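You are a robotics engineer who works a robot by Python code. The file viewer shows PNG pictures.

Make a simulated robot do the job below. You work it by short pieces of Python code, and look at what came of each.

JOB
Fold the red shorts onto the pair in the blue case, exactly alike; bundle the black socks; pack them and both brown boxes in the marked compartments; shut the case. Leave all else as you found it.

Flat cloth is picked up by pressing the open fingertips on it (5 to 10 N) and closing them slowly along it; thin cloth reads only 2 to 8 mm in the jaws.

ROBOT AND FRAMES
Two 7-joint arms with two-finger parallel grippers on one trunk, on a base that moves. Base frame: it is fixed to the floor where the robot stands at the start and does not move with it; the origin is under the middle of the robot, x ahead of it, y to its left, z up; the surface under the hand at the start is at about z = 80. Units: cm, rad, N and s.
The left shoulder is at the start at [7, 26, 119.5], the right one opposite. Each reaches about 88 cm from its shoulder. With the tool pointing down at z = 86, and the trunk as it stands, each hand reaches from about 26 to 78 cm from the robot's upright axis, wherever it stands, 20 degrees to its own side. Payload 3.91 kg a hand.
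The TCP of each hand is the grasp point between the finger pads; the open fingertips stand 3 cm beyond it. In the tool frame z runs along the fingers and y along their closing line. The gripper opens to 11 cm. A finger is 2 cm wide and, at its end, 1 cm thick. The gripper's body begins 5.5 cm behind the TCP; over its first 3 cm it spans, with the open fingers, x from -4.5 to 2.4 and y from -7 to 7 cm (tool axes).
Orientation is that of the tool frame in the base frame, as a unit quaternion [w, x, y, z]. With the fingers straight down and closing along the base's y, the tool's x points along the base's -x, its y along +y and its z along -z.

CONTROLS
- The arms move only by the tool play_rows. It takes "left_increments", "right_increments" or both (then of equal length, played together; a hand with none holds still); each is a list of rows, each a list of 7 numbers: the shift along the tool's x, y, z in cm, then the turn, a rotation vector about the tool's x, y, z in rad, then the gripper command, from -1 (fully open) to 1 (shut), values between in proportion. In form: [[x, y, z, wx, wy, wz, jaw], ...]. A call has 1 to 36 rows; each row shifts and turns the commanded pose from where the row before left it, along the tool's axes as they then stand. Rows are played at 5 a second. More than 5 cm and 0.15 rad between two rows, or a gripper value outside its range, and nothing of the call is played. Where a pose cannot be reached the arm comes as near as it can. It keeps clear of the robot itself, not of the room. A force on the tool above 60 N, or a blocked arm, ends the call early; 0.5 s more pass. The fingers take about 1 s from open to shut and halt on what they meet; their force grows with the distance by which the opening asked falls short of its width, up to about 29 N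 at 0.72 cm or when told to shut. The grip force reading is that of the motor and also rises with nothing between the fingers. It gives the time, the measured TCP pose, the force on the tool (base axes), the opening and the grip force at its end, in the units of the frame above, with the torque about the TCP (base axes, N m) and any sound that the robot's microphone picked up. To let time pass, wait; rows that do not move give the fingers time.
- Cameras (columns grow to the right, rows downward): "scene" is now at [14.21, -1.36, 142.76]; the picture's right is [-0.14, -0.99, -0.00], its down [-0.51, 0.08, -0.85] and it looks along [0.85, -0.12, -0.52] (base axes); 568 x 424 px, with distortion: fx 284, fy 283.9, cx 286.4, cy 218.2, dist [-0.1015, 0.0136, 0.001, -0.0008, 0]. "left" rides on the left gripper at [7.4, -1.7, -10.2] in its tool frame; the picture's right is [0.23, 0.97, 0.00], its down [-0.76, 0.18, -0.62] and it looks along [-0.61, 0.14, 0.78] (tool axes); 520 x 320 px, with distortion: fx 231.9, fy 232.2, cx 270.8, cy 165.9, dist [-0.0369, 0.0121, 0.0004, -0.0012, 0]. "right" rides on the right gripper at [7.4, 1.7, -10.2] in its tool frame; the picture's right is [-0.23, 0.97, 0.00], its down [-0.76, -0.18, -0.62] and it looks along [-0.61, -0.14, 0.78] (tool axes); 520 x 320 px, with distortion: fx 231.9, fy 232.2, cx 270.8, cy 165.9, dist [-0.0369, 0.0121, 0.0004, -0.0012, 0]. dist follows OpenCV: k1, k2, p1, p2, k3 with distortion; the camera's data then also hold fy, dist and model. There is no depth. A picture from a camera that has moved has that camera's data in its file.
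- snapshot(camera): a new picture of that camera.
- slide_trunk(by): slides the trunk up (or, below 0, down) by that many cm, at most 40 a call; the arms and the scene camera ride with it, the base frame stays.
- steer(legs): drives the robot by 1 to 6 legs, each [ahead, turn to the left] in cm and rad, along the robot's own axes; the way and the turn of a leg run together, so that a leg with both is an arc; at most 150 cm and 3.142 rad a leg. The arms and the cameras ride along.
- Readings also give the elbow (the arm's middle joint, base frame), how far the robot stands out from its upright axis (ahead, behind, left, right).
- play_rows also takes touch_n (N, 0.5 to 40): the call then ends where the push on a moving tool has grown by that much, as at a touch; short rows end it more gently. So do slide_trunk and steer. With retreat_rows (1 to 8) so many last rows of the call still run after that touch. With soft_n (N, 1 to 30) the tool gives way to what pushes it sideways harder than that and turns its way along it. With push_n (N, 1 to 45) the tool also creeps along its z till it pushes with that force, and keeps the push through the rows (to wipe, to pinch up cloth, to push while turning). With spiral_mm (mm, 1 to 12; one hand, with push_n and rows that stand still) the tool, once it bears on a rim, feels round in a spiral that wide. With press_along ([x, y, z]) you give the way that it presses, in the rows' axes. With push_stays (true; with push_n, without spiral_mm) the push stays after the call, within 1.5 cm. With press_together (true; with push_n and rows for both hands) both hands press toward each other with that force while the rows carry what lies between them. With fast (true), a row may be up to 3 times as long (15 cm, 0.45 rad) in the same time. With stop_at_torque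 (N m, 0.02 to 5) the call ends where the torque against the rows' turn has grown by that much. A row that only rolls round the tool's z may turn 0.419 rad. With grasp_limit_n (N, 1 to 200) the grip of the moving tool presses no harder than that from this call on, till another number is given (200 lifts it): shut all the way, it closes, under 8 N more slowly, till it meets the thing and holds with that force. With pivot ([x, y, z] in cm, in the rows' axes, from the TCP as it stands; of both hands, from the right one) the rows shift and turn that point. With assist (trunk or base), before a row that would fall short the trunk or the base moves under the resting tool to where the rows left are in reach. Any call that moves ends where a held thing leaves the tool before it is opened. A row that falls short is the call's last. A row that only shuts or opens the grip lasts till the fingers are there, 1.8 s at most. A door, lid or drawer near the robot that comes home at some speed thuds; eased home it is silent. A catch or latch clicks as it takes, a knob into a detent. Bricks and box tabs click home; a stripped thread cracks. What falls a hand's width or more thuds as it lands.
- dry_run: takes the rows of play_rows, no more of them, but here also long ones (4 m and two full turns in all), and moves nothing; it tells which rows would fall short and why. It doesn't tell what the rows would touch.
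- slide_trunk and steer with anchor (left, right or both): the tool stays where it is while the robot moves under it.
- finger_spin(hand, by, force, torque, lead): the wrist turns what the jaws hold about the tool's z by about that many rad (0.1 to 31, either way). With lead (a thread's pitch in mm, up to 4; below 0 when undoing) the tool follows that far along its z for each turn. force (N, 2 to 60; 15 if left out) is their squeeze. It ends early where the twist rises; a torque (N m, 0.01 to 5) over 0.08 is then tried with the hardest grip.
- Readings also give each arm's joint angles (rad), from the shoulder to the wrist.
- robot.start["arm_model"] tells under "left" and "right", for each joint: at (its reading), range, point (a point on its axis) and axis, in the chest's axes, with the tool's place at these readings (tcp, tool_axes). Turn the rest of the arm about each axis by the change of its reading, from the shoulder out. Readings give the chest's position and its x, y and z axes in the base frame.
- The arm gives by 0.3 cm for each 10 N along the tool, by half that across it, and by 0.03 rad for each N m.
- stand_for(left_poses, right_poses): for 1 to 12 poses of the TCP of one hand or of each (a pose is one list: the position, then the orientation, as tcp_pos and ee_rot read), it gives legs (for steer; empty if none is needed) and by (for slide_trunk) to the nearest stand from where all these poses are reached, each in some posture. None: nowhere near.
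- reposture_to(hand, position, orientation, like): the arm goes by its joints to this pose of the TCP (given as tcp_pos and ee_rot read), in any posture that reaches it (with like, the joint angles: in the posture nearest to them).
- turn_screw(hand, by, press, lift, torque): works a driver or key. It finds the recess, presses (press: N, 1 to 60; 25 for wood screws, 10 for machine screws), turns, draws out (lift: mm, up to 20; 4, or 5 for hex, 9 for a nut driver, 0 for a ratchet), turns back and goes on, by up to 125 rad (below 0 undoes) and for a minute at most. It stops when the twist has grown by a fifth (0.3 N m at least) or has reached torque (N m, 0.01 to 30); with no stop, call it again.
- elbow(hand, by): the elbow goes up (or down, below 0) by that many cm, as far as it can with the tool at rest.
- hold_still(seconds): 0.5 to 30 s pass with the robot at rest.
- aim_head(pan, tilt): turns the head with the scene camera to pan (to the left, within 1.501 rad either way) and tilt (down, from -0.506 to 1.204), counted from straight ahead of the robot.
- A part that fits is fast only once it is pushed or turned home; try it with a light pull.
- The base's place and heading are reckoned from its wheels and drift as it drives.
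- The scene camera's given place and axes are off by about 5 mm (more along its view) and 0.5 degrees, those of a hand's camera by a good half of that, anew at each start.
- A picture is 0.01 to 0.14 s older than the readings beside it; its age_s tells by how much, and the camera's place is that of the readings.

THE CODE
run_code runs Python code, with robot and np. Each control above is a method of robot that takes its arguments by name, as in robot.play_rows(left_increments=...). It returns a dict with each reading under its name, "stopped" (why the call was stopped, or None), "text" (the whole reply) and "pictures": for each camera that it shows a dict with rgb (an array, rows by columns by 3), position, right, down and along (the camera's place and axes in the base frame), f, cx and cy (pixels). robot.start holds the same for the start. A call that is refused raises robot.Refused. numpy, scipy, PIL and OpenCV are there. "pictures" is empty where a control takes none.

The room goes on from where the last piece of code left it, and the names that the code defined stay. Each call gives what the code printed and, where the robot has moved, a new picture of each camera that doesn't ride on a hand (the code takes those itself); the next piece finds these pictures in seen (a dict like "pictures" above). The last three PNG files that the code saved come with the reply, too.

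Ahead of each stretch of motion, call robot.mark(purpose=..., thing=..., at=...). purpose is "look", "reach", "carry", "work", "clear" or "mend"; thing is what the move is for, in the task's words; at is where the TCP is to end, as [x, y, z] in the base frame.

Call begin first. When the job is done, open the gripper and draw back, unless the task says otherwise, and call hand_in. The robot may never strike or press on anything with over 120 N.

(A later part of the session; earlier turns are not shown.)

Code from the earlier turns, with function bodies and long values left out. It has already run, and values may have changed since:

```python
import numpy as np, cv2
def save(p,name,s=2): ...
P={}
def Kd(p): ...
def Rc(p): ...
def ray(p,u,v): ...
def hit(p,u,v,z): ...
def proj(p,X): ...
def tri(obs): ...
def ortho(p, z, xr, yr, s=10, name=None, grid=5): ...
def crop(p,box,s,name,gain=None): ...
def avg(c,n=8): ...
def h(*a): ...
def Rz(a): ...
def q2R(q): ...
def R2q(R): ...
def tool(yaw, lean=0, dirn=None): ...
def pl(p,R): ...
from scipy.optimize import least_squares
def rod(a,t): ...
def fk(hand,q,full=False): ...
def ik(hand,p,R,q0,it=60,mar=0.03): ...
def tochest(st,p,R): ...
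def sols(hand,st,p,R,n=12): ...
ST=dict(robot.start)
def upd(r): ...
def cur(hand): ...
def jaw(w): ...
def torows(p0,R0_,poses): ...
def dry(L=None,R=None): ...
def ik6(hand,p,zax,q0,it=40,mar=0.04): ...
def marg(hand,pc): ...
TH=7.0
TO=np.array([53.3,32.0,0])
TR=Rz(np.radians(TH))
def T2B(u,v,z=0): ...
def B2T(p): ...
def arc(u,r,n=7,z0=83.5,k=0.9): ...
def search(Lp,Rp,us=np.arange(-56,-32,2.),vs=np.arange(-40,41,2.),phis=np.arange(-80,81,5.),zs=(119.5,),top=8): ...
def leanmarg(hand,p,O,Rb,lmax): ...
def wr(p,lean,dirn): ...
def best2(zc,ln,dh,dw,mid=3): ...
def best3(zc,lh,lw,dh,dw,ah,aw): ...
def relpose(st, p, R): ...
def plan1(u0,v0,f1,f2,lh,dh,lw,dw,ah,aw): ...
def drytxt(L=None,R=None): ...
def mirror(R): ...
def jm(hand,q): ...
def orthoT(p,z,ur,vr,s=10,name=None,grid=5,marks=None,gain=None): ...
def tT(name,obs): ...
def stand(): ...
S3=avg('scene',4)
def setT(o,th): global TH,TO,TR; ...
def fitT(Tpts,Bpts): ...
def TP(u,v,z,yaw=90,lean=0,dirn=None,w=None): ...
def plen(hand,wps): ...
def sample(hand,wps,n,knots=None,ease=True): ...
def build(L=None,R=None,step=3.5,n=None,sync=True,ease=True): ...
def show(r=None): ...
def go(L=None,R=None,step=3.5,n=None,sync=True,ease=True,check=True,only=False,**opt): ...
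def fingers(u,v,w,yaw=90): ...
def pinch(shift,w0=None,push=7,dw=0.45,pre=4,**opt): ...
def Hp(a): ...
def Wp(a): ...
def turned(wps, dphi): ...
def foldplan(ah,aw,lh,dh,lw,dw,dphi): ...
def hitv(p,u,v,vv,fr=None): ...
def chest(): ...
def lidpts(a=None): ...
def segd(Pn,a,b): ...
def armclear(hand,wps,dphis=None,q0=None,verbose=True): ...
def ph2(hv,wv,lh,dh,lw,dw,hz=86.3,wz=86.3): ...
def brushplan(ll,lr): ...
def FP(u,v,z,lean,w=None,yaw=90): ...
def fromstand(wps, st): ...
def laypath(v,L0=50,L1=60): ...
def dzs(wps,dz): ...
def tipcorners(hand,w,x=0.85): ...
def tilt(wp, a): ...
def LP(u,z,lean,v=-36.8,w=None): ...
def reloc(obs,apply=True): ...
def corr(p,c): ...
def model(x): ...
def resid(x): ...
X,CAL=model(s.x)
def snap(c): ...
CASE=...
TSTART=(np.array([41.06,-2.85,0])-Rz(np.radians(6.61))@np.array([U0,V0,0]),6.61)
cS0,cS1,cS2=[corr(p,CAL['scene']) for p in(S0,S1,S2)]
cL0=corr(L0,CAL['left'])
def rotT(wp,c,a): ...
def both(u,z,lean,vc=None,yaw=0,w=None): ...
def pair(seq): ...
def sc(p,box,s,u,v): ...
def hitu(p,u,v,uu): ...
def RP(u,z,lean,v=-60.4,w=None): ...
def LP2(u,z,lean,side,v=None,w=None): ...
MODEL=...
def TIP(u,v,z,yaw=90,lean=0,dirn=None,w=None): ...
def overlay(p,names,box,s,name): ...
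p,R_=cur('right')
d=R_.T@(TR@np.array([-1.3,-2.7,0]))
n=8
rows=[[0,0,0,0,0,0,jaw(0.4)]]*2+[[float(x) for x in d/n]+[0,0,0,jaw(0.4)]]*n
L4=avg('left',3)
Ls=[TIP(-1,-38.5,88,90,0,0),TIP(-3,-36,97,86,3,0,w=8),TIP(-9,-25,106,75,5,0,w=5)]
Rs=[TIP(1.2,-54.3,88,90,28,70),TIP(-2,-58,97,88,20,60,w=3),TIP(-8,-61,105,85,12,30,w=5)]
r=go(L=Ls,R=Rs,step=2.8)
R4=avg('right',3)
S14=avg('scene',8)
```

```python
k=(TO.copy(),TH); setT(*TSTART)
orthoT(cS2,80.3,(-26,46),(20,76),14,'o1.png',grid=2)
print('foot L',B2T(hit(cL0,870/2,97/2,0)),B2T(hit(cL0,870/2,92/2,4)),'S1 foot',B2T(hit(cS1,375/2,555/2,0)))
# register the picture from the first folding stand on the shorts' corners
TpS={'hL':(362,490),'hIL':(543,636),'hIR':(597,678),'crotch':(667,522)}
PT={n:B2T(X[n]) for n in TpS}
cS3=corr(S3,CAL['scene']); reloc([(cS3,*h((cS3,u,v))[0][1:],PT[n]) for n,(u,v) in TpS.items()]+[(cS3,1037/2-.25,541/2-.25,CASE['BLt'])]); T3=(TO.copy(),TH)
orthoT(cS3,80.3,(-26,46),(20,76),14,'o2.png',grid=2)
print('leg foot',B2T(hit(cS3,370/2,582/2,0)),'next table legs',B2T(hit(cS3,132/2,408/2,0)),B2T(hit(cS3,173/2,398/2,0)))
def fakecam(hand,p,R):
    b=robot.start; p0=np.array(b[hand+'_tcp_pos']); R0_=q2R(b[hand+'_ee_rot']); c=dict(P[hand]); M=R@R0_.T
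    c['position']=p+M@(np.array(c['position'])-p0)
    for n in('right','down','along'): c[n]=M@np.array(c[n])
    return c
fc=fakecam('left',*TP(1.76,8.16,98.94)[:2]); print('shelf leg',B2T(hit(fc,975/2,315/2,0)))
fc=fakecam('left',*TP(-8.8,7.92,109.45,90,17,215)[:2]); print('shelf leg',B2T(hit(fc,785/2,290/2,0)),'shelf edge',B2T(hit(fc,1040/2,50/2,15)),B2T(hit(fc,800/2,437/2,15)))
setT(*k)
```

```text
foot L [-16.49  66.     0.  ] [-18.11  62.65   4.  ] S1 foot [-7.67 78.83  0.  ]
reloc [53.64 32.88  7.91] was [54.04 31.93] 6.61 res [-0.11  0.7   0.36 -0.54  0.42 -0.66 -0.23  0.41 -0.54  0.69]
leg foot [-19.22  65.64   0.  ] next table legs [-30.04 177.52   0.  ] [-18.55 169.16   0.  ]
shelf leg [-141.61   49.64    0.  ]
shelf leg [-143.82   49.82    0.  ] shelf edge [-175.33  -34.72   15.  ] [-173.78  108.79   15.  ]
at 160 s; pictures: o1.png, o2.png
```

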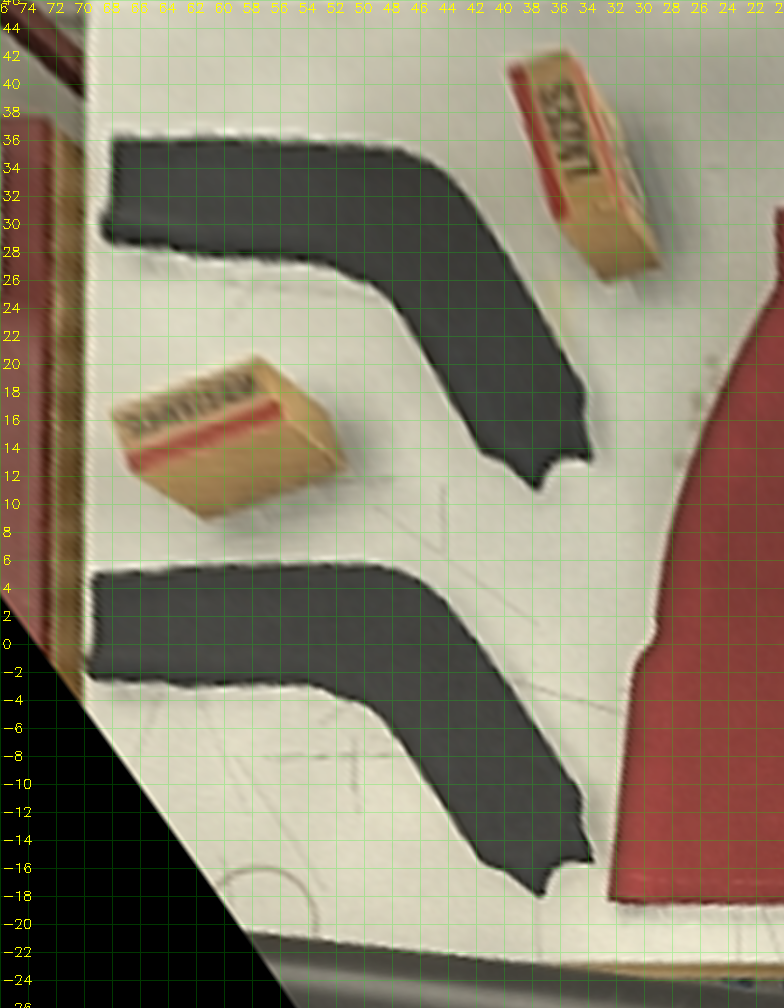

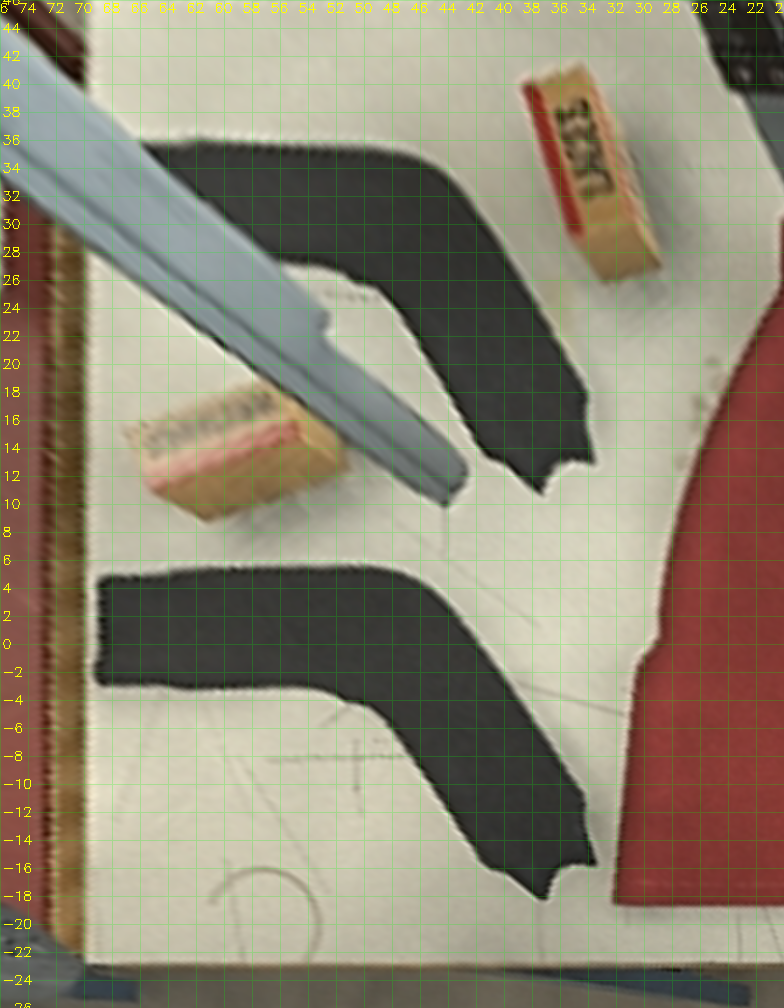

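```python
show(ST)
def stackplan(ll):
    La=[TIP(30,60,92,170,ll,0),TIP(32.2,63.5,80.4,178,ll,0),TIP(31,63.5,96,178,ll,0)]
    Ra=[TIP(15,38,92,40,0,0),TIP(16.5,39.7,80.4,32,0,0),TIP(15.5,39.7,96,32,0,0)]
    Lb=[TIP(8,60,92,181,0,0),TIP(1.2,64.3,81,181,0,0),TIP(1,62,92,181,0,0)]
    Rb=[TIP(-6,36,92,35,0,0),TIP(-12.6,39.7,81,35,0,0),TIP(-5,15,100,35,0,0)]
    return La,Ra,Lb,Rb
fold=[TIP(-13,39.5,88,215,25,35),TIP(-13,39.5,80.2,215,40,35),TIP(-8,44,96,225,10,35),TIP(-1,56,97,250,25,270),TIP(1.2,65,84,270,45,270),TIP(1,52,92,270,0,0),TIP(1,48,80.2,270,40,90),TIP(1,55,93,270,0,0),TIP(1,63,86,270,45,270)]
for su,sv,ph in[(-47,34,0),(-47,38,0),(-44,36,0),(-47,36,-10),(-44,34,8),(-41,36,0)]:
  for back in(0,8,14):
    st=(su,sv,ph); s2=(su-back*np.cos(np.radians(ph)),sv-back*np.sin(np.radians(ph)),ph)
    La,Ra,Lb,Rb=stackplan(20)
    L=fromstand(La,st)+fromstand(Lb+fold,s2); R=fromstand(Ra,st)+fromstand(Rb+Rb[-1:]*len(fold),s2)
    t=drytxt([x[:2] for x in L],[x[:2] for x in R])
    print(st,back,' | '.join(l.split(';')[0].replace('hand would fall short: ','')[:80] for l in t.split('\n')))
```

```text
left T [ -9.43 -25.16 108.74] zax [ 0.09  0.   -1.  ] w 5.05 grip 0.0 F [-0.2, 0.0, -0.2]
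right T [ -8.5  -61.33 107.89] zax [ 0.18  0.1  -0.98] w 5.05 grip 0.1 F [-0.1, -0.2, -0.2]
t 159.8 stopped None stand [-58.77 -23.58 -20.89] chest z 119.69 {}
(-47, 34, 0) 0 left row 8, 9 (row 8: joint 2, 5 at its end (1 is at the shoulder) | right row 2, 3 (row 2: joint 2, 3 at its end (1 is at the shoulder)
(-47, 34, 0) 8 left row 8 (row 8: joint 2, 5 at its end (1 is at the shoulder) | right row 2, 3 (row 2: joint 2, 3 at its end (1 is at the shoulder)
(-47, 34, 0) 14 left row 13 (row 13: joint 2, 3, 5 at its end (1 is at the shoulder) | right row 2, 3 (row 2: joint 2, 3 at its end (1 is at the shoulder)
(-47, 38, 0) 0 left row 7, 8, 9, 13 (row 7: joint 2, 5 at its end (1 is at the shoulder)
(-47, 38, 0) 8 left row 8, 13 (row 8: joint 2, 5 at its end (1 is at the shoulder)
(-47, 38, 0) 14 left row 8, 13, 14 (row 8: joint 2, 5 at its end (1 is at the shoulder)
(-44, 36, 0) 0 left row 7, 8, 9 (row 7: joint 2, 5 at its end (1 is at the shoulder) | right row 5, 6 (row 5: joint 5, 7 at its end (1 is at the shoulder)
(-44, 36, 0) 8 left row 8, 9, 13 (row 8: joint 2, 5 at its end (1 is at the shoulder)
(-44, 36, 0) 14 left row 8, 13 (row 8: joint 2, 5 at its end (1 is at the shoulder)
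(-47, 36, -10) 0 left row 8, 9 (row 8: joint 2, 5 at its end (1 is at the shoulder) | right row 1, 2, 3, 4 (row 1: joint 2 at its end (1 is at the shoulder)
(-47, 36, -10) 8 left row 8 (row 8: joint 2, 5 at its end (1 is at the shoulder) | right row 1, 2, 3, 4 (row 1: joint 2 at its end (1 is at the shoulder)
(-47, 36, -10) 14 left row 13 (row 13: joint 3, 5 at its end (1 is at the shoulder) | right row 1, 2, 3, 4 (row 1: joint 2 at its end (1 is at the shoulder)
(-44, 34, 8) 0 left row 2, 7, 8, 9, 13 (row 2: joint 3 at its end (1 is at the shoulder) | right row 4, 5, 6, 7 (row 4: joint 5, 7 at its end (1 is at the shoulder)
(-44, 34, 8) 8 left row 2, 8, 9, 13 (row 2: joint 3 at its end (1 is at the shoulder)
(-44, 34, 8) 14 left row 2, 8, 13, 14 (row 2: joint 3 at its end (1 is at the shoulder)
(-41, 36, 0) 0 left row 7, 8, 9 (row 7: the arm would meet the robot's body | right row 4, 5, 6 (row 4: joint 5, 7 at its end (1 is at the shoulder)
(-41, 36, 0) 8 left row 8, 9 (row 8: joint 2, 5 at its end (1 is at the shoulder)
(-41, 36, 0) 14 left row 8, 13 (row 8: joint 2, 5 at its end (1 is at the shoulder)
at 160 s; pictures: scene
```

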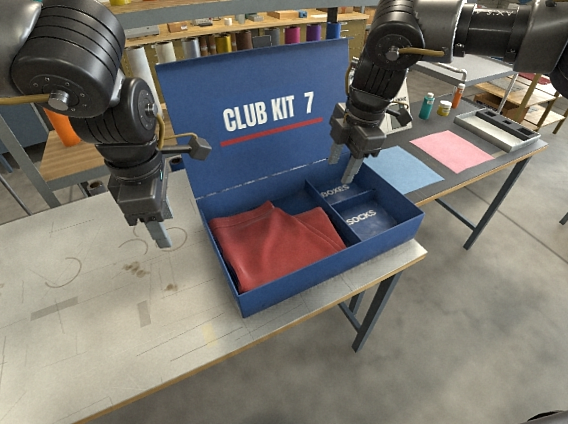

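```python
def simlegs(st,legs):
    u,v,ph=st[0],st[1],np.radians(st[2]); tr=[(u,v,ph)]
    for s,a in legs:
        for i in range(20):
            ph+=a/40; u+=s/20*np.cos(ph); v+=s/20*np.sin(ph); ph+=a/40; tr.append((u,v,ph))
    return np.array(tr)
def route(goal,l1=0,l3=0,x0=None):
    c=stand()
    def legs(x): return [[l1,x[0]],[x[1],0],[l3,np.radians(goal[2]-c[2])-x[0]]]
    b=np.arctan2(goal[1]-c[1],goal[0]-c[0])-np.radians(c[2])
    s=least_squares(lambda x:simlegs(c,legs(x))[-1,:2]-goal[:2],x0 or [b,np.hypot(goal[1]-c[1],goal[0]-c[0])])
    L=[[round(float(a),2),round(float(b),4)] for a,b in legs(s.x)]; tr=simlegs(c,L)
    print(L,'max u',tr[:,0].max().round(1),'left foot',np.hypot(tr[:,0]+19,tr[:,1]-65.6).min().round(1),'right foot',np.hypot(tr[:,0]+19,tr[:,1]+79).min().round(1))
    return L
k=(TO.copy(),TH); print('right foot',B2T(hit(S14,357,351,0)))
legs=route(np.array([-44,38,0.]),l1=0,l3=16)
robot.mark(purpose='reach',thing='black socks',at=list(T2B(3,54,108.7)))
r=upd(robot.steer(legs=legs)); show(r)
r=upd(robot.aim_head(pan=0.1,tilt=0.9))
S15=avg('scene',6); save(S15,'s.png'); orthoT(S15,80.2,(-26,46),(0,80),13,'o2.png',grid=2)
```

```text
right foot [-19.1  -80.81   0.  ]
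[[0.0, 1.8568], [51.85, 0.0], [16.0, -1.4921]] max u -44.0 left foot 37.2 right foot 68.2
left T [ -2.15  57.61 108.76] zax [ 0.08  0.04 -1.  ] w 5.05 grip 0.1 F [0.0, 0.1, -0.2]
right T [ 13.18  24.87 107.89] zax [ 0.12  0.16 -0.98] w 5.05 grip 0.2 F [-0.2, -0.3, -0.5]
t 171.1 stopped None stand [-47.91  38.97   2.71] chest z 119.69 {}
at 172 s; pictures: scene, s.png, o2.png
```

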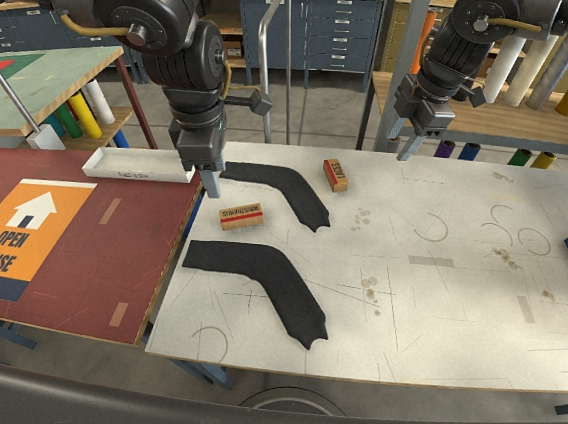

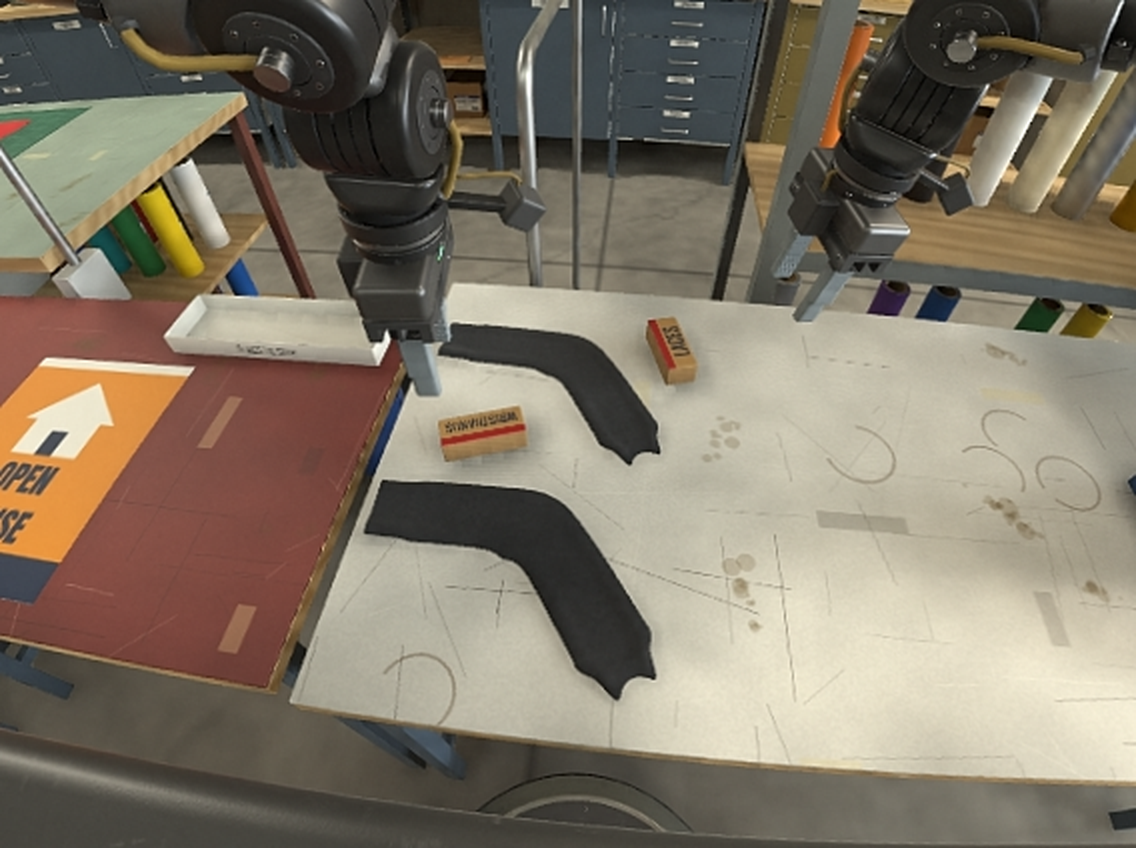

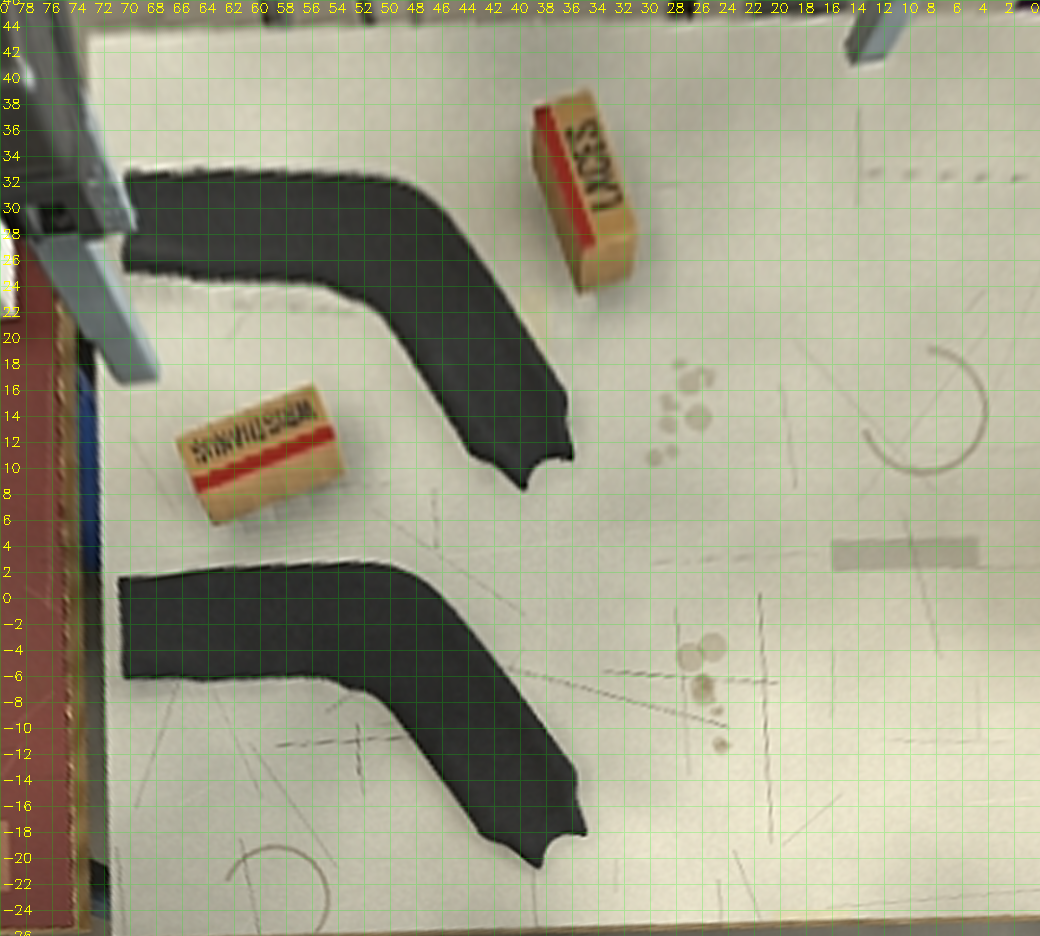

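```python
print(stand())
```

```text
[-47.92  38.97   2.71]
at 172 s; pictures: none, as the robot has not moved
```

```python
L_=[(617,700,(-18.1,37.3,80.3)),(656,678,(-15.6,33.5,80.3)),(630,465,(11.0,37.5,80.3)),(660,452,(13.1,33.6,80.3)),(291,703,(-22.8,69.8,80.05)),(667,385,(26,32.5,80.05)),(694,381,(27,29,80.05)),(446,462,(9,61.3,80.05)),(526,448,(12.5,51.2,80.05))]
reloc([(S15,u/2-.25,v/2-.25,X) for u,v,X in L_],True)
print(stand())
S16=avg('scene',10)
save(S16,'s16.png',2)
orthoT(S16,80.3,(-26,45),(20,76),12,'o16.png')
print(B2T(cur('left')[0]),B2T(cur('right')[0]))
```

```text
reloc [52.31 33.78  8.37] was [54.11 32.09] 6.74 res [-0.45 -0.52 -0.48 -0.23 -0.21 -0.51 -0.01  0.84  0.42  0.9   0.79  0.1
 -0.8   0.63  0.37 -0.27  0.5  -0.48]
[-45.26  38.4    1.08]
[  1.05  55.68 108.74] [ 15.43  22.52 107.88]
at 172 s; pictures: s16.png, o16.png
```

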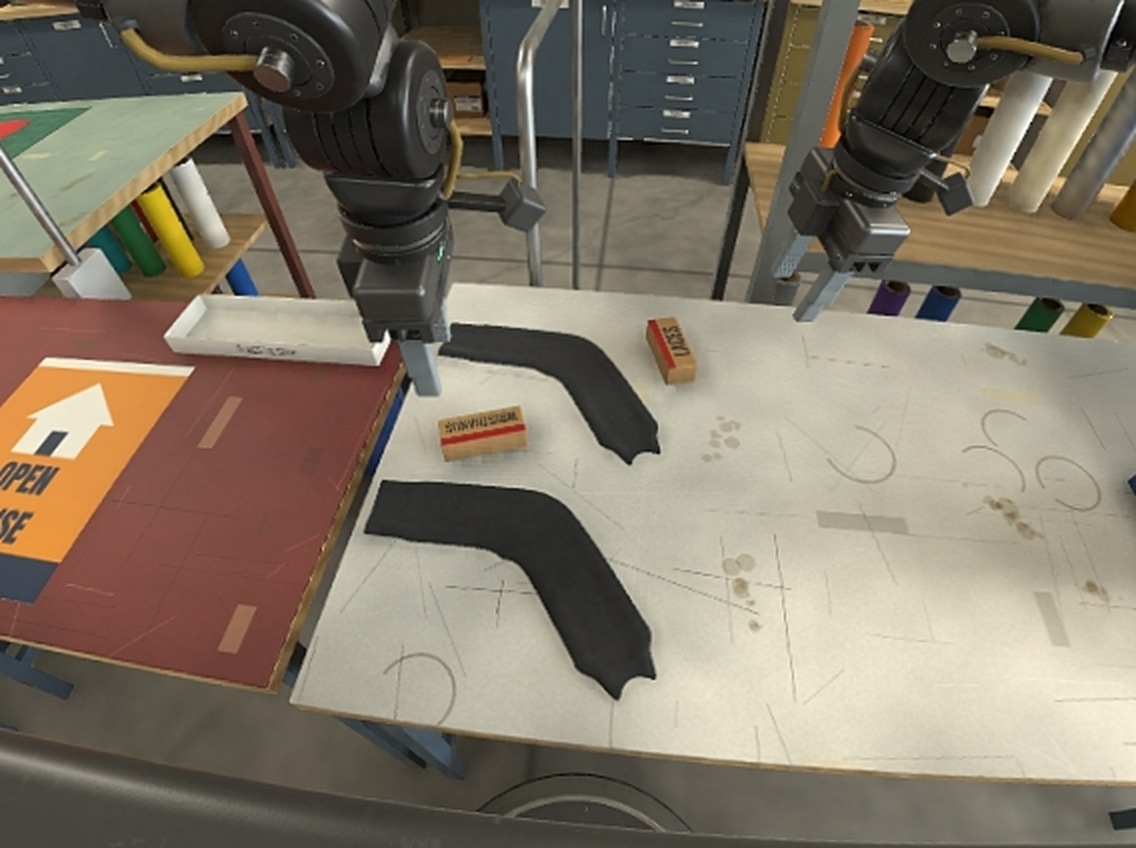

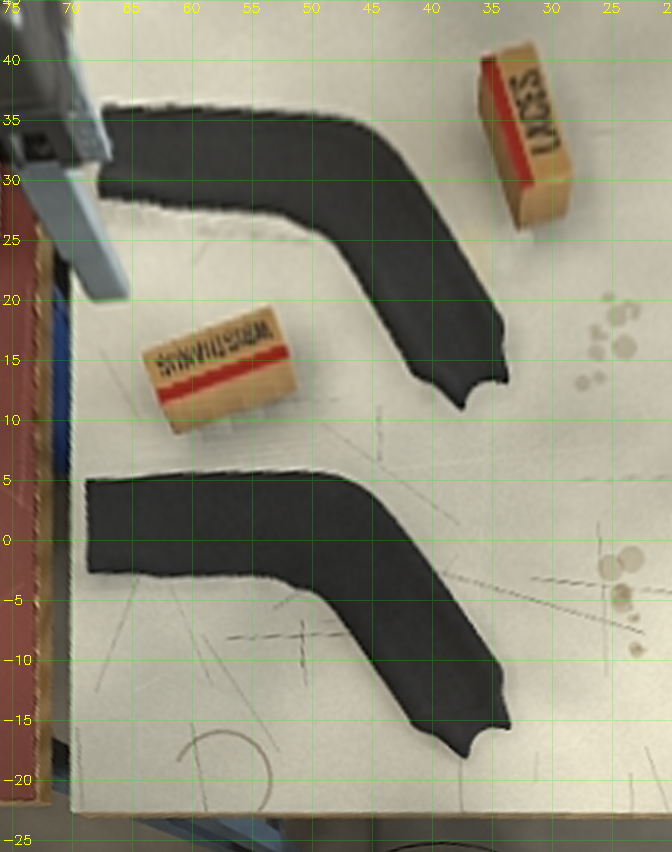

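```python
L16=avg('left',8); R16=avg('right',8)
save(L16,'l16.png',2); save(R16,'r16.png',2)
print(B2T(L16['position']),B2T(R16['position']),B2T(S16['position']))
```

```text
[  2.96  48.38 119.06] [ 15.1   14.01 116.42] [-32.71  39.77 139.83]
at 172 s; pictures: l16.png, r16.png
```

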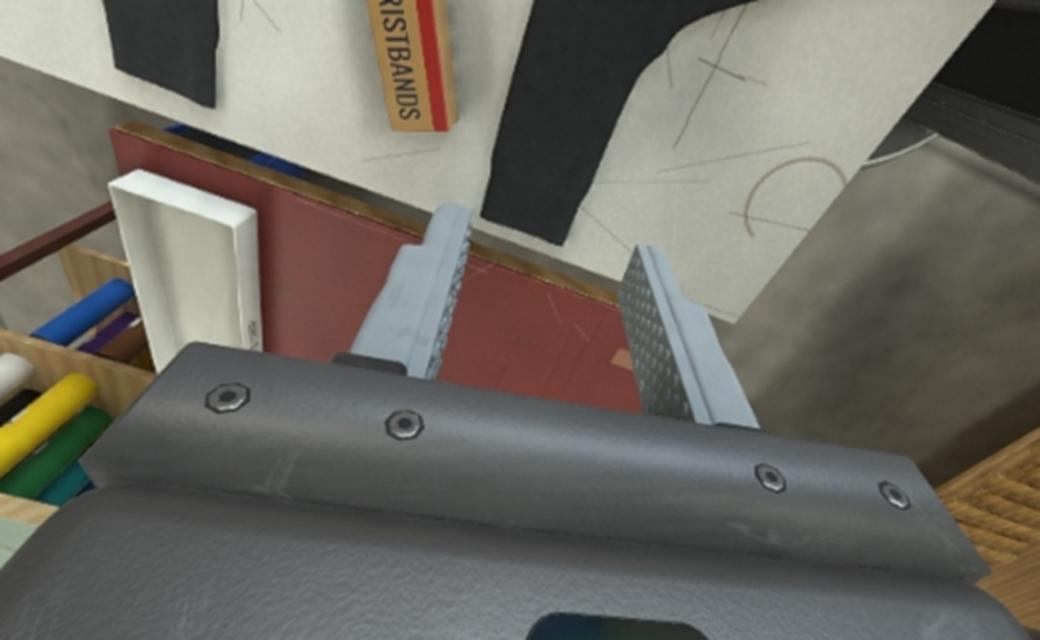

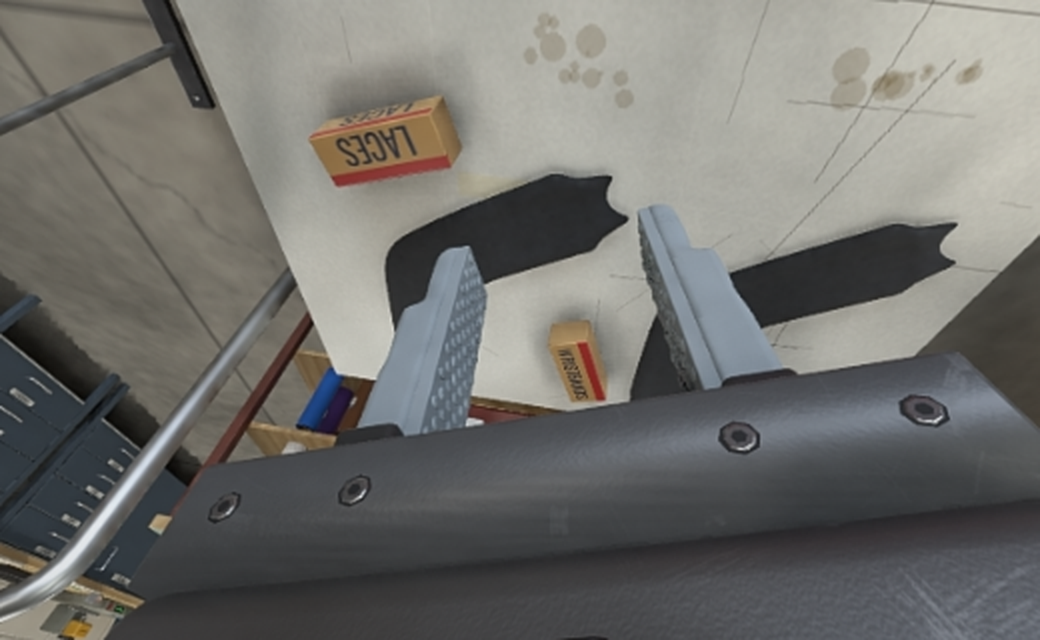

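```python
def hT(p,u,v,z): return B2T(hit(p,u/2-.25,v/2-.25,z))
print('L: B cuff',hT(L16,116,67,80.3),hT(L16,215,107,80.3),' A cuff',hT(L16,481,215,80.3),hT(L16,563,245,80.3),'table corner',hT(L16,735,323,80.05))
print('R: B toe',hT(R16,627,219,80.3),hT(R16,611,176,80.3),'A toe',hT(R16,956,263,80.3),hT(R16,957,223,80.3))
print('S: B toe',hT(S16,630,465,80.3),hT(S16,660,452,80.3),'A toe',hT(S16,617,700,80.3),hT(S16,656,678,80.3))
print('S: A cuff',hT(S16,382,480,80.3),hT(S16,365,533,80.3),'B cuff',hT(S16,452,324,80.3),hT(S16,439,354,80.3))
crop(R16,(145,35,245,105),10,'c1.png'); crop(S16,(305,148,365,200),14,'c2.png'); crop(S16,(210,190,275,240),14,'c3.png')
```

```text
L: B cuff [36.68 67.18 80.3 ] [28.89 67.47 80.3 ]  A cuff [ 5.34 68.39 80.3 ] [-2.65 68.35 80.3 ] table corner [-22.22  69.88  80.05]
R: B toe [11.3  37.22 80.3 ] [13.4  33.34 80.3 ] A toe [-17.58  36.88  80.3 ] [-15.05  33.18  80.3 ]
S: B toe [10.84 37.43 80.3 ] [13.38 33.6  80.3 ] A toe [-18.19  37.2   80.3 ] [-15.64  33.4   80.3 ]
S: A cuff [ 5.01 68.83 80.3 ] [-2.71 68.47 80.3 ] B cuff [35.83 67.31 80.3 ] [28.69 67.55 80.3 ]
at 172 s; pictures: c1.png, c2.png, c3.png
```

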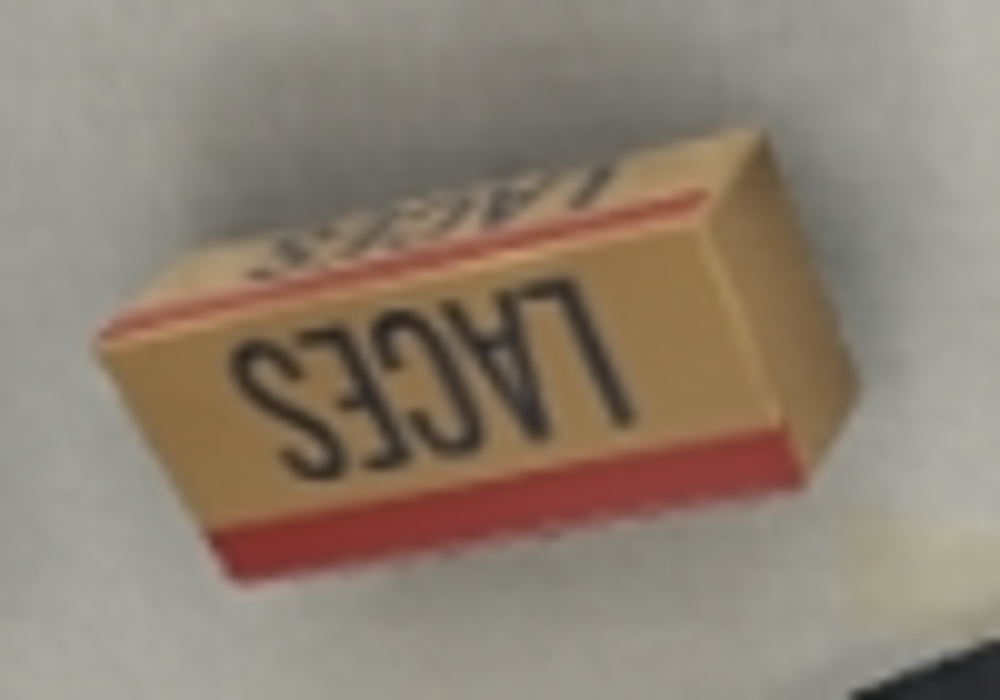

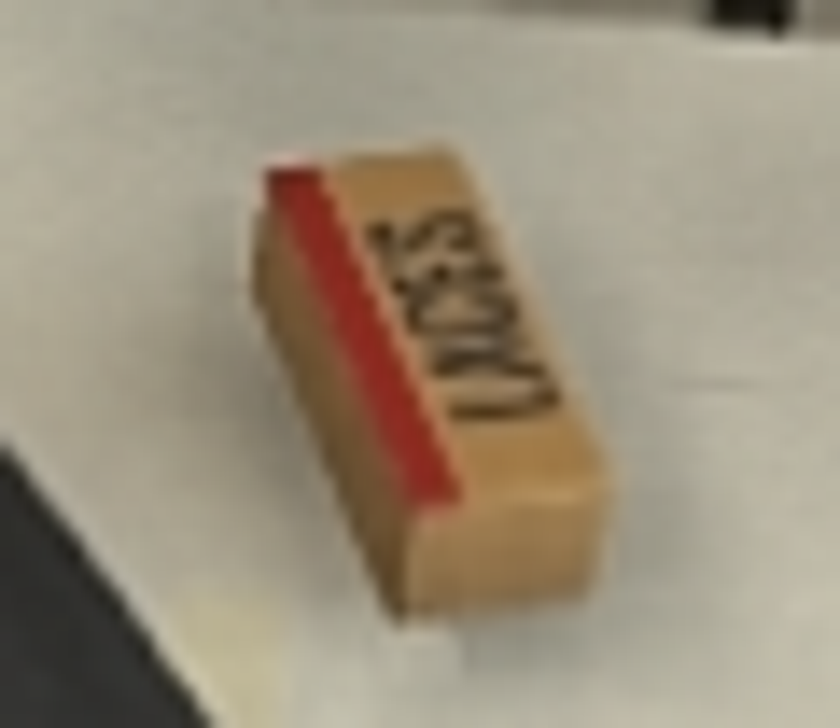

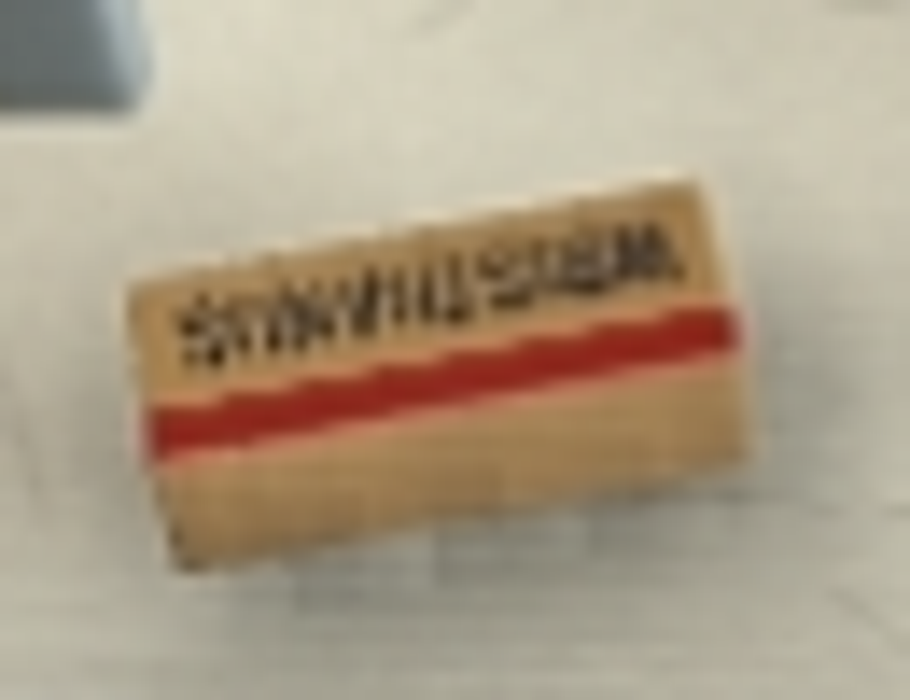

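```python
def boxpt(x,a,b,c):
    u,v,th,Ln,W,Hh=x; return np.r_[u,v,80.05]+Rz(np.radians(th))@np.array([a*Ln/2,b*W/2,c*Hh])
def fitbox(obs,x0):
    def res(x): return np.concatenate([proj(p,T2B(*boxpt(x,*k)))[0]-[u,v] for (p,u,v),k in obs])
    s=least_squares(res,x0); print(s.x,'res',np.round(s.fun,1)); return s.x
b1=(145,35,245,105); b2=(305,148,365,200); b3=(210,190,275,240)
B1=fitbox([(sc(R16,b1,10,92,345),(1,-1,1)),(sc(R16,b1,10,698,218),(-1,-1,1)),(sc(R16,b1,10,806,488),(-1,1,1)),(sc(R16,b1,10,238,588),(1,1,1)),(sc(R16,b1,10,765,128),(-1,-1,0)),(sc(R16,b1,10,862,390),(-1,1,0)),
 (sc(S16,b2,14,263,170),(1,1,1)),(sc(S16,b2,14,455,145),(1,-1,1)),(sc(S16,b2,14,612,480),(-1,-1,1)),(sc(S16,b2,14,412,515),(-1,1,1)),(sc(S16,b2,14,400,627),(-1,1,0)),(sc(S16,b2,14,592,598),(-1,-1,0))],[32,32,17,10,3.6,4])
crop(R16,(265,152,315,208),14,'c1.png'); crop(L16,(175,0,240,75),10,'c2.png')
```

```text
[32.02 32.34 17.43 10.93  4.34  3.17] res [ 0.   0.4  0.2 -0.3  0.2 -0.1 -0.2  0.2 -0.2  0.6 -0.1  0.6  0.5  0.
  0.2  0.2  0.7  0.3  0.5 -0.2  0.  -0.4  0.4 -0.3]
at 172 s; pictures: c1.png, c2.png
```

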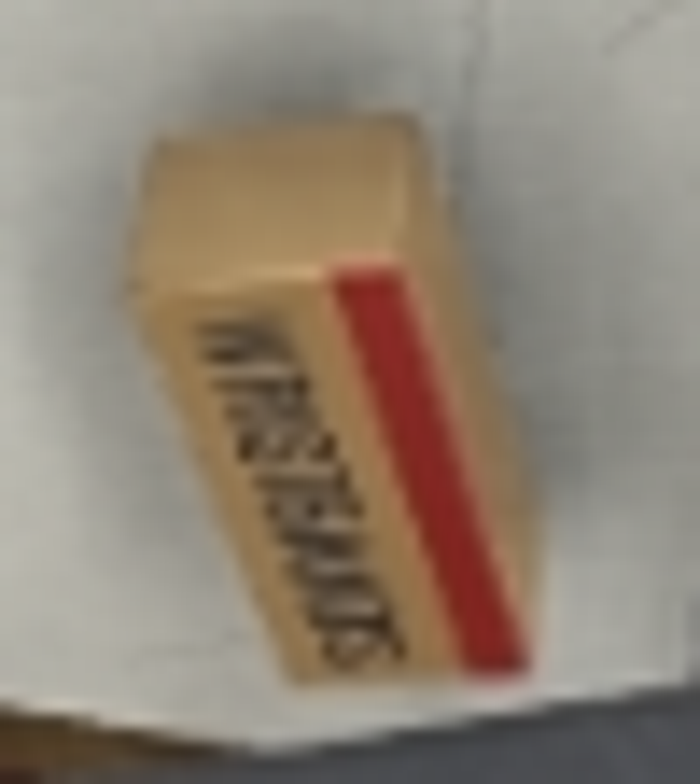

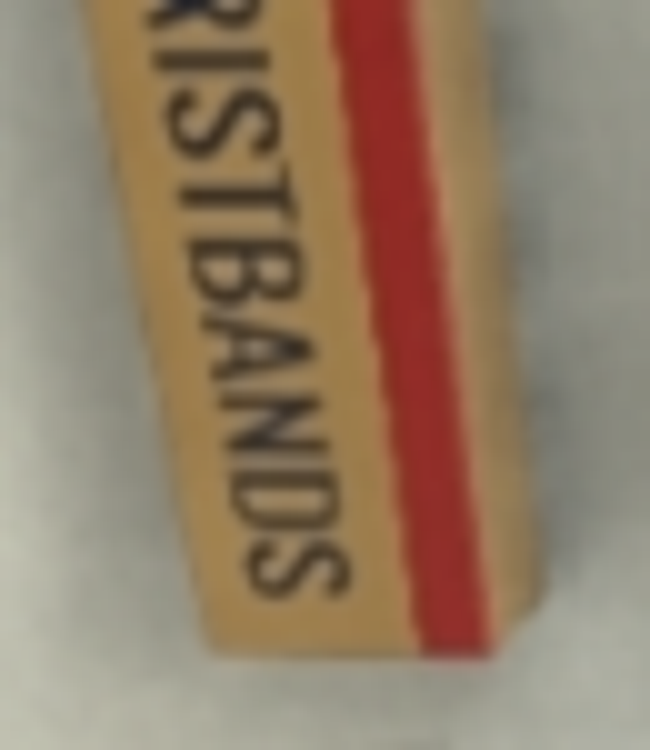

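```python
b4=(265,152,315,208); b5=(175,0,240,75)
# heading -71: a=+1 is the right end, b=+1 far side
B2=fitbox([(sc(S16,b3,14,125,285),(-1,1,1)),(sc(S16,b3,14,703,176),(1,1,1)),(sc(S16,b3,14,742,345),(1,-1,1)),(sc(S16,b3,14,155,468),(-1,-1,1)),(sc(S16,b3,14,180,578),(-1,-1,0)),(sc(S16,b3,14,752,462),(1,-1,0)),
 (sc(R16,b4,14,130,300),(1,1,1)),(sc(R16,b4,14,402,262),(1,-1,1)),(sc(R16,b4,14,533,677),(-1,-1,1)),(sc(R16,b4,14,288,690),(-1,1,1)),(sc(R16,b4,14,150,138),(1,1,0)),(sc(R16,b4,14,418,112),(1,-1,0)),
 (sc(L16,b5,10,208,658),(-1,1,1)),(sc(L16,b5,10,495,660),(-1,-1,1)),(sc(L16,b5,10,550,598),(-1,-1,0))],[12.5,57,-71,10.5,4,3.5])
ur=(-26,45); vr=(20,76); s=12
raw=orthoT(S16,80.3,ur,vr,s)
m=(raw.max(2)<95).astype(np.uint8); m[:,:int((76-69.3)*s)]=0
cs,_=cv2.findContours(m,cv2.RETR_EXTERNAL,cv2.CHAIN_APPROX_NONE)
OUT=[]
for c in cs:
    if cv2.contourArea(c)>150*s*s:
        a=cv2.approxPolyDP(c,3,True)[:,0,:]; P_=np.c_[ur[1]-a[:,1]/s,vr[1]-a[:,0]/s]; OUT.append(P_); print(cv2.contourArea(c)/s/s, np.round(P_,1).tolist())
```

```text
[ 13.13  56.95 -70.2   10.85   4.48   3.13] res [ 1.2 -0.3  0.3  0.2  0.6  0.7  0.6 -0.3  1.  -0.9  0.7 -0.3 -0.6 -0.4
 -0.1  0.6 -0.1  0.5 -0.2  0.3 -0.1  1.  -0.1  1.   0.6 -0.1  0.6  0.3
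 -0.2  1.1]
352.3298611111111 [[5.0, 68.8], [-1.5, 68.8], [-2.8, 68.5], [-3.0, 53.6], [-4.2, 50.2], [-6.0, 48.0], [-15.6, 41.5], [-16.3, 39.7], [-18.1, 37.5], [-18.0, 37.1], [-16.7, 36.8], [-15.9, 36.1], [-15.5, 35.1], [-15.7, 33.6], [-12.8, 34.3], [-10.3, 34.4], [0.2, 41.8], [4.4, 45.8], [5.4, 48.1], [5.8, 51.1], [5.7, 60.0]]
341.8680555555556 [[35.8, 67.4], [31.8, 66.6], [31.8, 67.5], [28.6, 67.7], [28.3, 63.8], [27.8, 62.3], [27.1, 52.3], [25.8, 49.6], [24.5, 47.9], [13.7, 41.4], [12.9, 39.8], [10.9, 37.7], [13.2, 36.1], [13.2, 33.8], [18.7, 34.3], [32.0, 42.7], [33.9, 44.7], [35.0, 46.8], [35.5, 49.9], [36.2, 61.8], [35.8, 62.7]]
at 172 s; pictures: none, as the robot has not moved
```

```python
for ln in (10,15,20,25):
    print(ln, drytxt([TIP(32.2,63.5,80.3,178,ln,0)[:2]],None)[:260])
print('R',drytxt(None,[TIP(17,39.9,80.3,122,0,0)[:2]])[:260])
def test(st):
    Lw=[TIP(1.2,64.3,80.8,180,15,0),TIP(1.2,66.6,80.3,180,18,-90),TIP(0,56,92,166,0,0),TIP(-3.5,45,84,152,25,62)]
    Rw=[TIP(-12.2,39.7,80.8,125,0,0),TIP(-14.5,36.8,80.3,125,18,35),TIP(-6,44,91,138,0,0),TIP(0.3,52.5,82.5,152,25,242)]
    print(st)
    for nm,W in(('L',Lw),('R',Rw)):
        for i,w in enumerate(fromstand(W,st)):
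            t=drytxt([w[:2]],None) if nm=='L' else drytxt(None,[w[:2]])
            if 'short' in t: print('  ',nm,i,t[:230])
for st in [tuple(stand()),(-53,38,0),(-53,38,10),(-51,38,15),(-50,38,20)]: test(st)
```

```text
10 left hand would fall short: row 1 (row 1: joint 3 at its end (1 is at the shoulder); short by 3.2 cm and 0.105 rad; the last pose is in reach with the trunk moved by -5.0 cm; with assist the robot looks for a place from which the rows are in reach)
15 left hand would fall short: row 1 (row 1: joint 3 at its end (1 is at the shoulder); short by 0.6 cm and 0.017 rad; another posture of the arm reaches the last pose; with assist the robot looks for a place from which the rows are in reach)
20 every row is in reach
25 every row is in reach
R every row is in reach
(np.float64(-45.26431717011623), np.float64(38.39540661298676), np.float64(1.0808936113420557))
   R 3 right hand would fall short: row 1 (row 1: the arm would meet the other arm; short by 18.3 cm and 0.436 rad; no clear posture reaches the last pose from here; with assist the robot looks for a place from which the rows are in reac
(-53, 38, 0)
   R 2 right hand would fall short: row 1 (row 1: the arm would meet the other arm; short by 3.3 cm and 0.07 rad; the last pose is in reach with the trunk moved by 10.0 cm; with assist the robot looks for a place from which the rows are 
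   R 3 right hand would fall short: row 1 (row 1: the arm would meet the other arm; short by 19.0 cm and 0.489 rad; no clear posture reaches the last pose from here; with assist the robot looks for a place from which the rows are in reac
(-53, 38, 10)
   R 3 right hand would fall short: row 1 (row 1: joint 2, 3 at its end (1 is at the shoulder); short by 8.8 cm and 0.227 rad; no clear posture reaches the last pose from here; it does with the tool turned by [0.454, -0.244, 0.0] rad abo
(-51, 38, 15)
   L 3 left hand would fall short: row 1 (row 1: joint 2, 5 at its end (1 is at the shoulder); short by 1.9 cm and 0.052 rad; the last pose is in reach with the trunk moved by 10.0 cm; with assist the robot looks for a place from which t
   R 3 right hand would fall short: row 1 (row 1: joint 2, 3 at its end (1 is at the shoulder); short by 4.7 cm and 0.14 rad; no clear posture reaches the last pose from here; it does with the base 10.0 cm ahead and 0.0 to the left; it d
(-50, 38, 20)
   L 3 left hand would fall short: row 1 (row 1: joint 2, 5 at its end (1 is at the shoulder); short by 4.7 cm and 0.105 rad; no clear posture reaches the last pose from here; it does with the tool turned by [-0.14, -0.192, -0.105] rad a
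   R 3 right hand would fall short: row 1 (row 1: joint 2, 3 at its end (1 is at the shoulder); short by 0.8 cm and 0.017 rad; the last pose is in reach with the trunk moved by 5.0 cm; with assist the robot looks for a place from which t
at 172 s; pictures: scene
```

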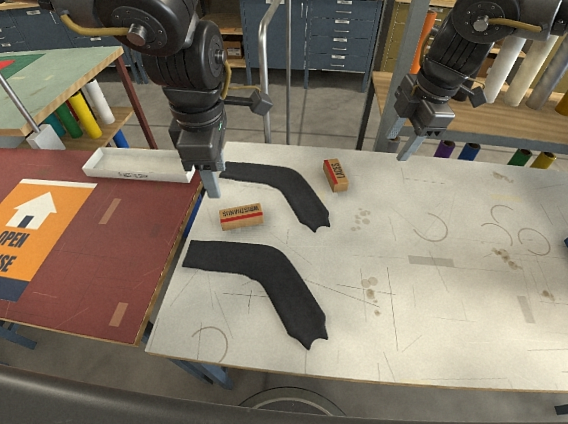

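```python
Lc=TIP(1.2,66.6,80.3,180,18,-90)
for st in [tuple(stand()),(-47,38.4,6),(-48,38.4,10)]:
  print(np.round(st,1))
  for tgt in [(0.3,52.5,82.5,152,0,242),(0.3,52.5,82.5,152,10,62),(0.3,52.5,82.5,152,10,242),(-0.5,51,82.5,152,0,62),(0.3,52.5,82.5,152,15,152)]:
    l,r_=fromstand([TIP(1.2,72,100,180,10,-90),TIP(*tgt)],st)
    m=fromstand([TIP(-6,44,91,138,0,0)],st)[0]
    t=drytxt([l[:2],l[:2]],[m[:2],r_[:2]]); print('  ',tgt,t[:200])
  l,r_=fromstand([TIP(-3.5,45,84,152,25,62),TIP(-5,15,100,125,0,0)],st)
  print('   L3',drytxt([l[:2]],[r_[:2]])[:200])
```

```text
[-45.3  38.4   1.1]
   (0.3, 52.5, 82.5, 152, 0, 242) every row is in reach
   (0.3, 52.5, 82.5, 152, 10, 62) every row is in reach
   (0.3, 52.5, 82.5, 152, 10, 242) right hand would fall short: row 2 (row 2: joint 2, 5 at its end (1 is at the shoulder); short by 3.5 cm and 0.07 rad; no clear posture reaches the last pose from here; it does with the tool turned by
   (-0.5, 51, 82.5, 152, 0, 62) every row is in reach
   (0.3, 52.5, 82.5, 152, 15, 152) every row is in reach
   L3 every row is in reach
[-47.   38.4   6. ]
   (0.3, 52.5, 82.5, 152, 0, 242) every row is in reach
   (0.3, 52.5, 82.5, 152, 10, 62) every row is in reach
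   (0.3, 52.5, 82.5, 152, 10, 242) right hand would fall short: row 2 (row 2: joint 2, 5 at its end (1 is at the shoulder); short by 0.8 cm and 0.017 rad; no clear posture reaches the last pose from here; it does with the base 20.0 cm 
   (-0.5, 51, 82.5, 152, 0, 62) every row is in reach
   (0.3, 52.5, 82.5, 152, 15, 152) every row is in reach
   L3 every row is in reach
[-48.   38.4  10. ]
   (0.3, 52.5, 82.5, 152, 0, 242) every row is in reach
   (0.3, 52.5, 82.5, 152, 10, 62) every row is in reach
   (0.3, 52.5, 82.5, 152, 10, 242) every row is in reach
   (-0.5, 51, 82.5, 152, 0, 62) every row is in reach
   (0.3, 52.5, 82.5, 152, 15, 152) every row is in reach
   L3 every row is in reach
at 172 s; pictures: scene
```

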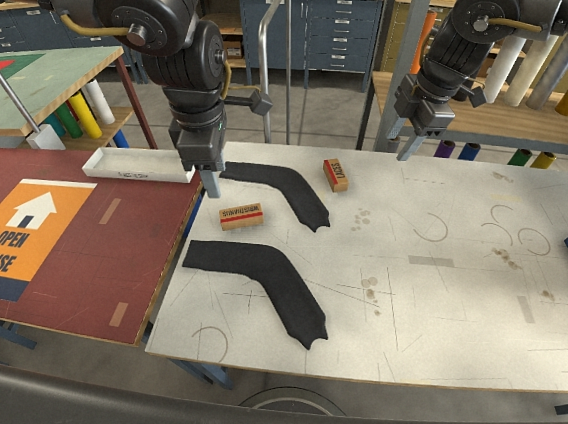

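```python
robot.mark(purpose='reach',thing='black socks',at=[float(x) for x in TIP(32.5,63.4,81.1,175.5,20,-4.5)[0]])
r=go(L=[TIP(26,62.5,91,162,17,-4.5,4.2),TIP(32.5,63.4,81.2,175.5,20,-4.5,4.2)],R=[TIP(17.2,36,89,119,0,0,4.2),TIP(17.3,38.5,80.9,121.5,0,0,4.2)],step=3.2)
L17=snap('left'); R17=snap('right'); save(L17,'l.png'); save(R17,'r.png')
```

```text
>> ["left joints allow a turn about the tool's z of: [2.269, -4.189]", "right joints allow a turn about the tool's z of: [2.967, -3.84]"]
left T [31.45 63.53 84.02] zax [ 0.34 -0.03 -0.94] w 4.15 grip 0.1 F [-0.1, -0.1, -0.1]
right T [17.26 38.55 83.9 ] zax [ 0. -0. -1.] w 4.15 grip 0.2 F [0.0, -0.2, -0.1]
t 175.7 stopped None stand [-45.25  38.39   1.08] chest z 119.76 {}
at 176 s; pictures: scene, l.png, r.png
```

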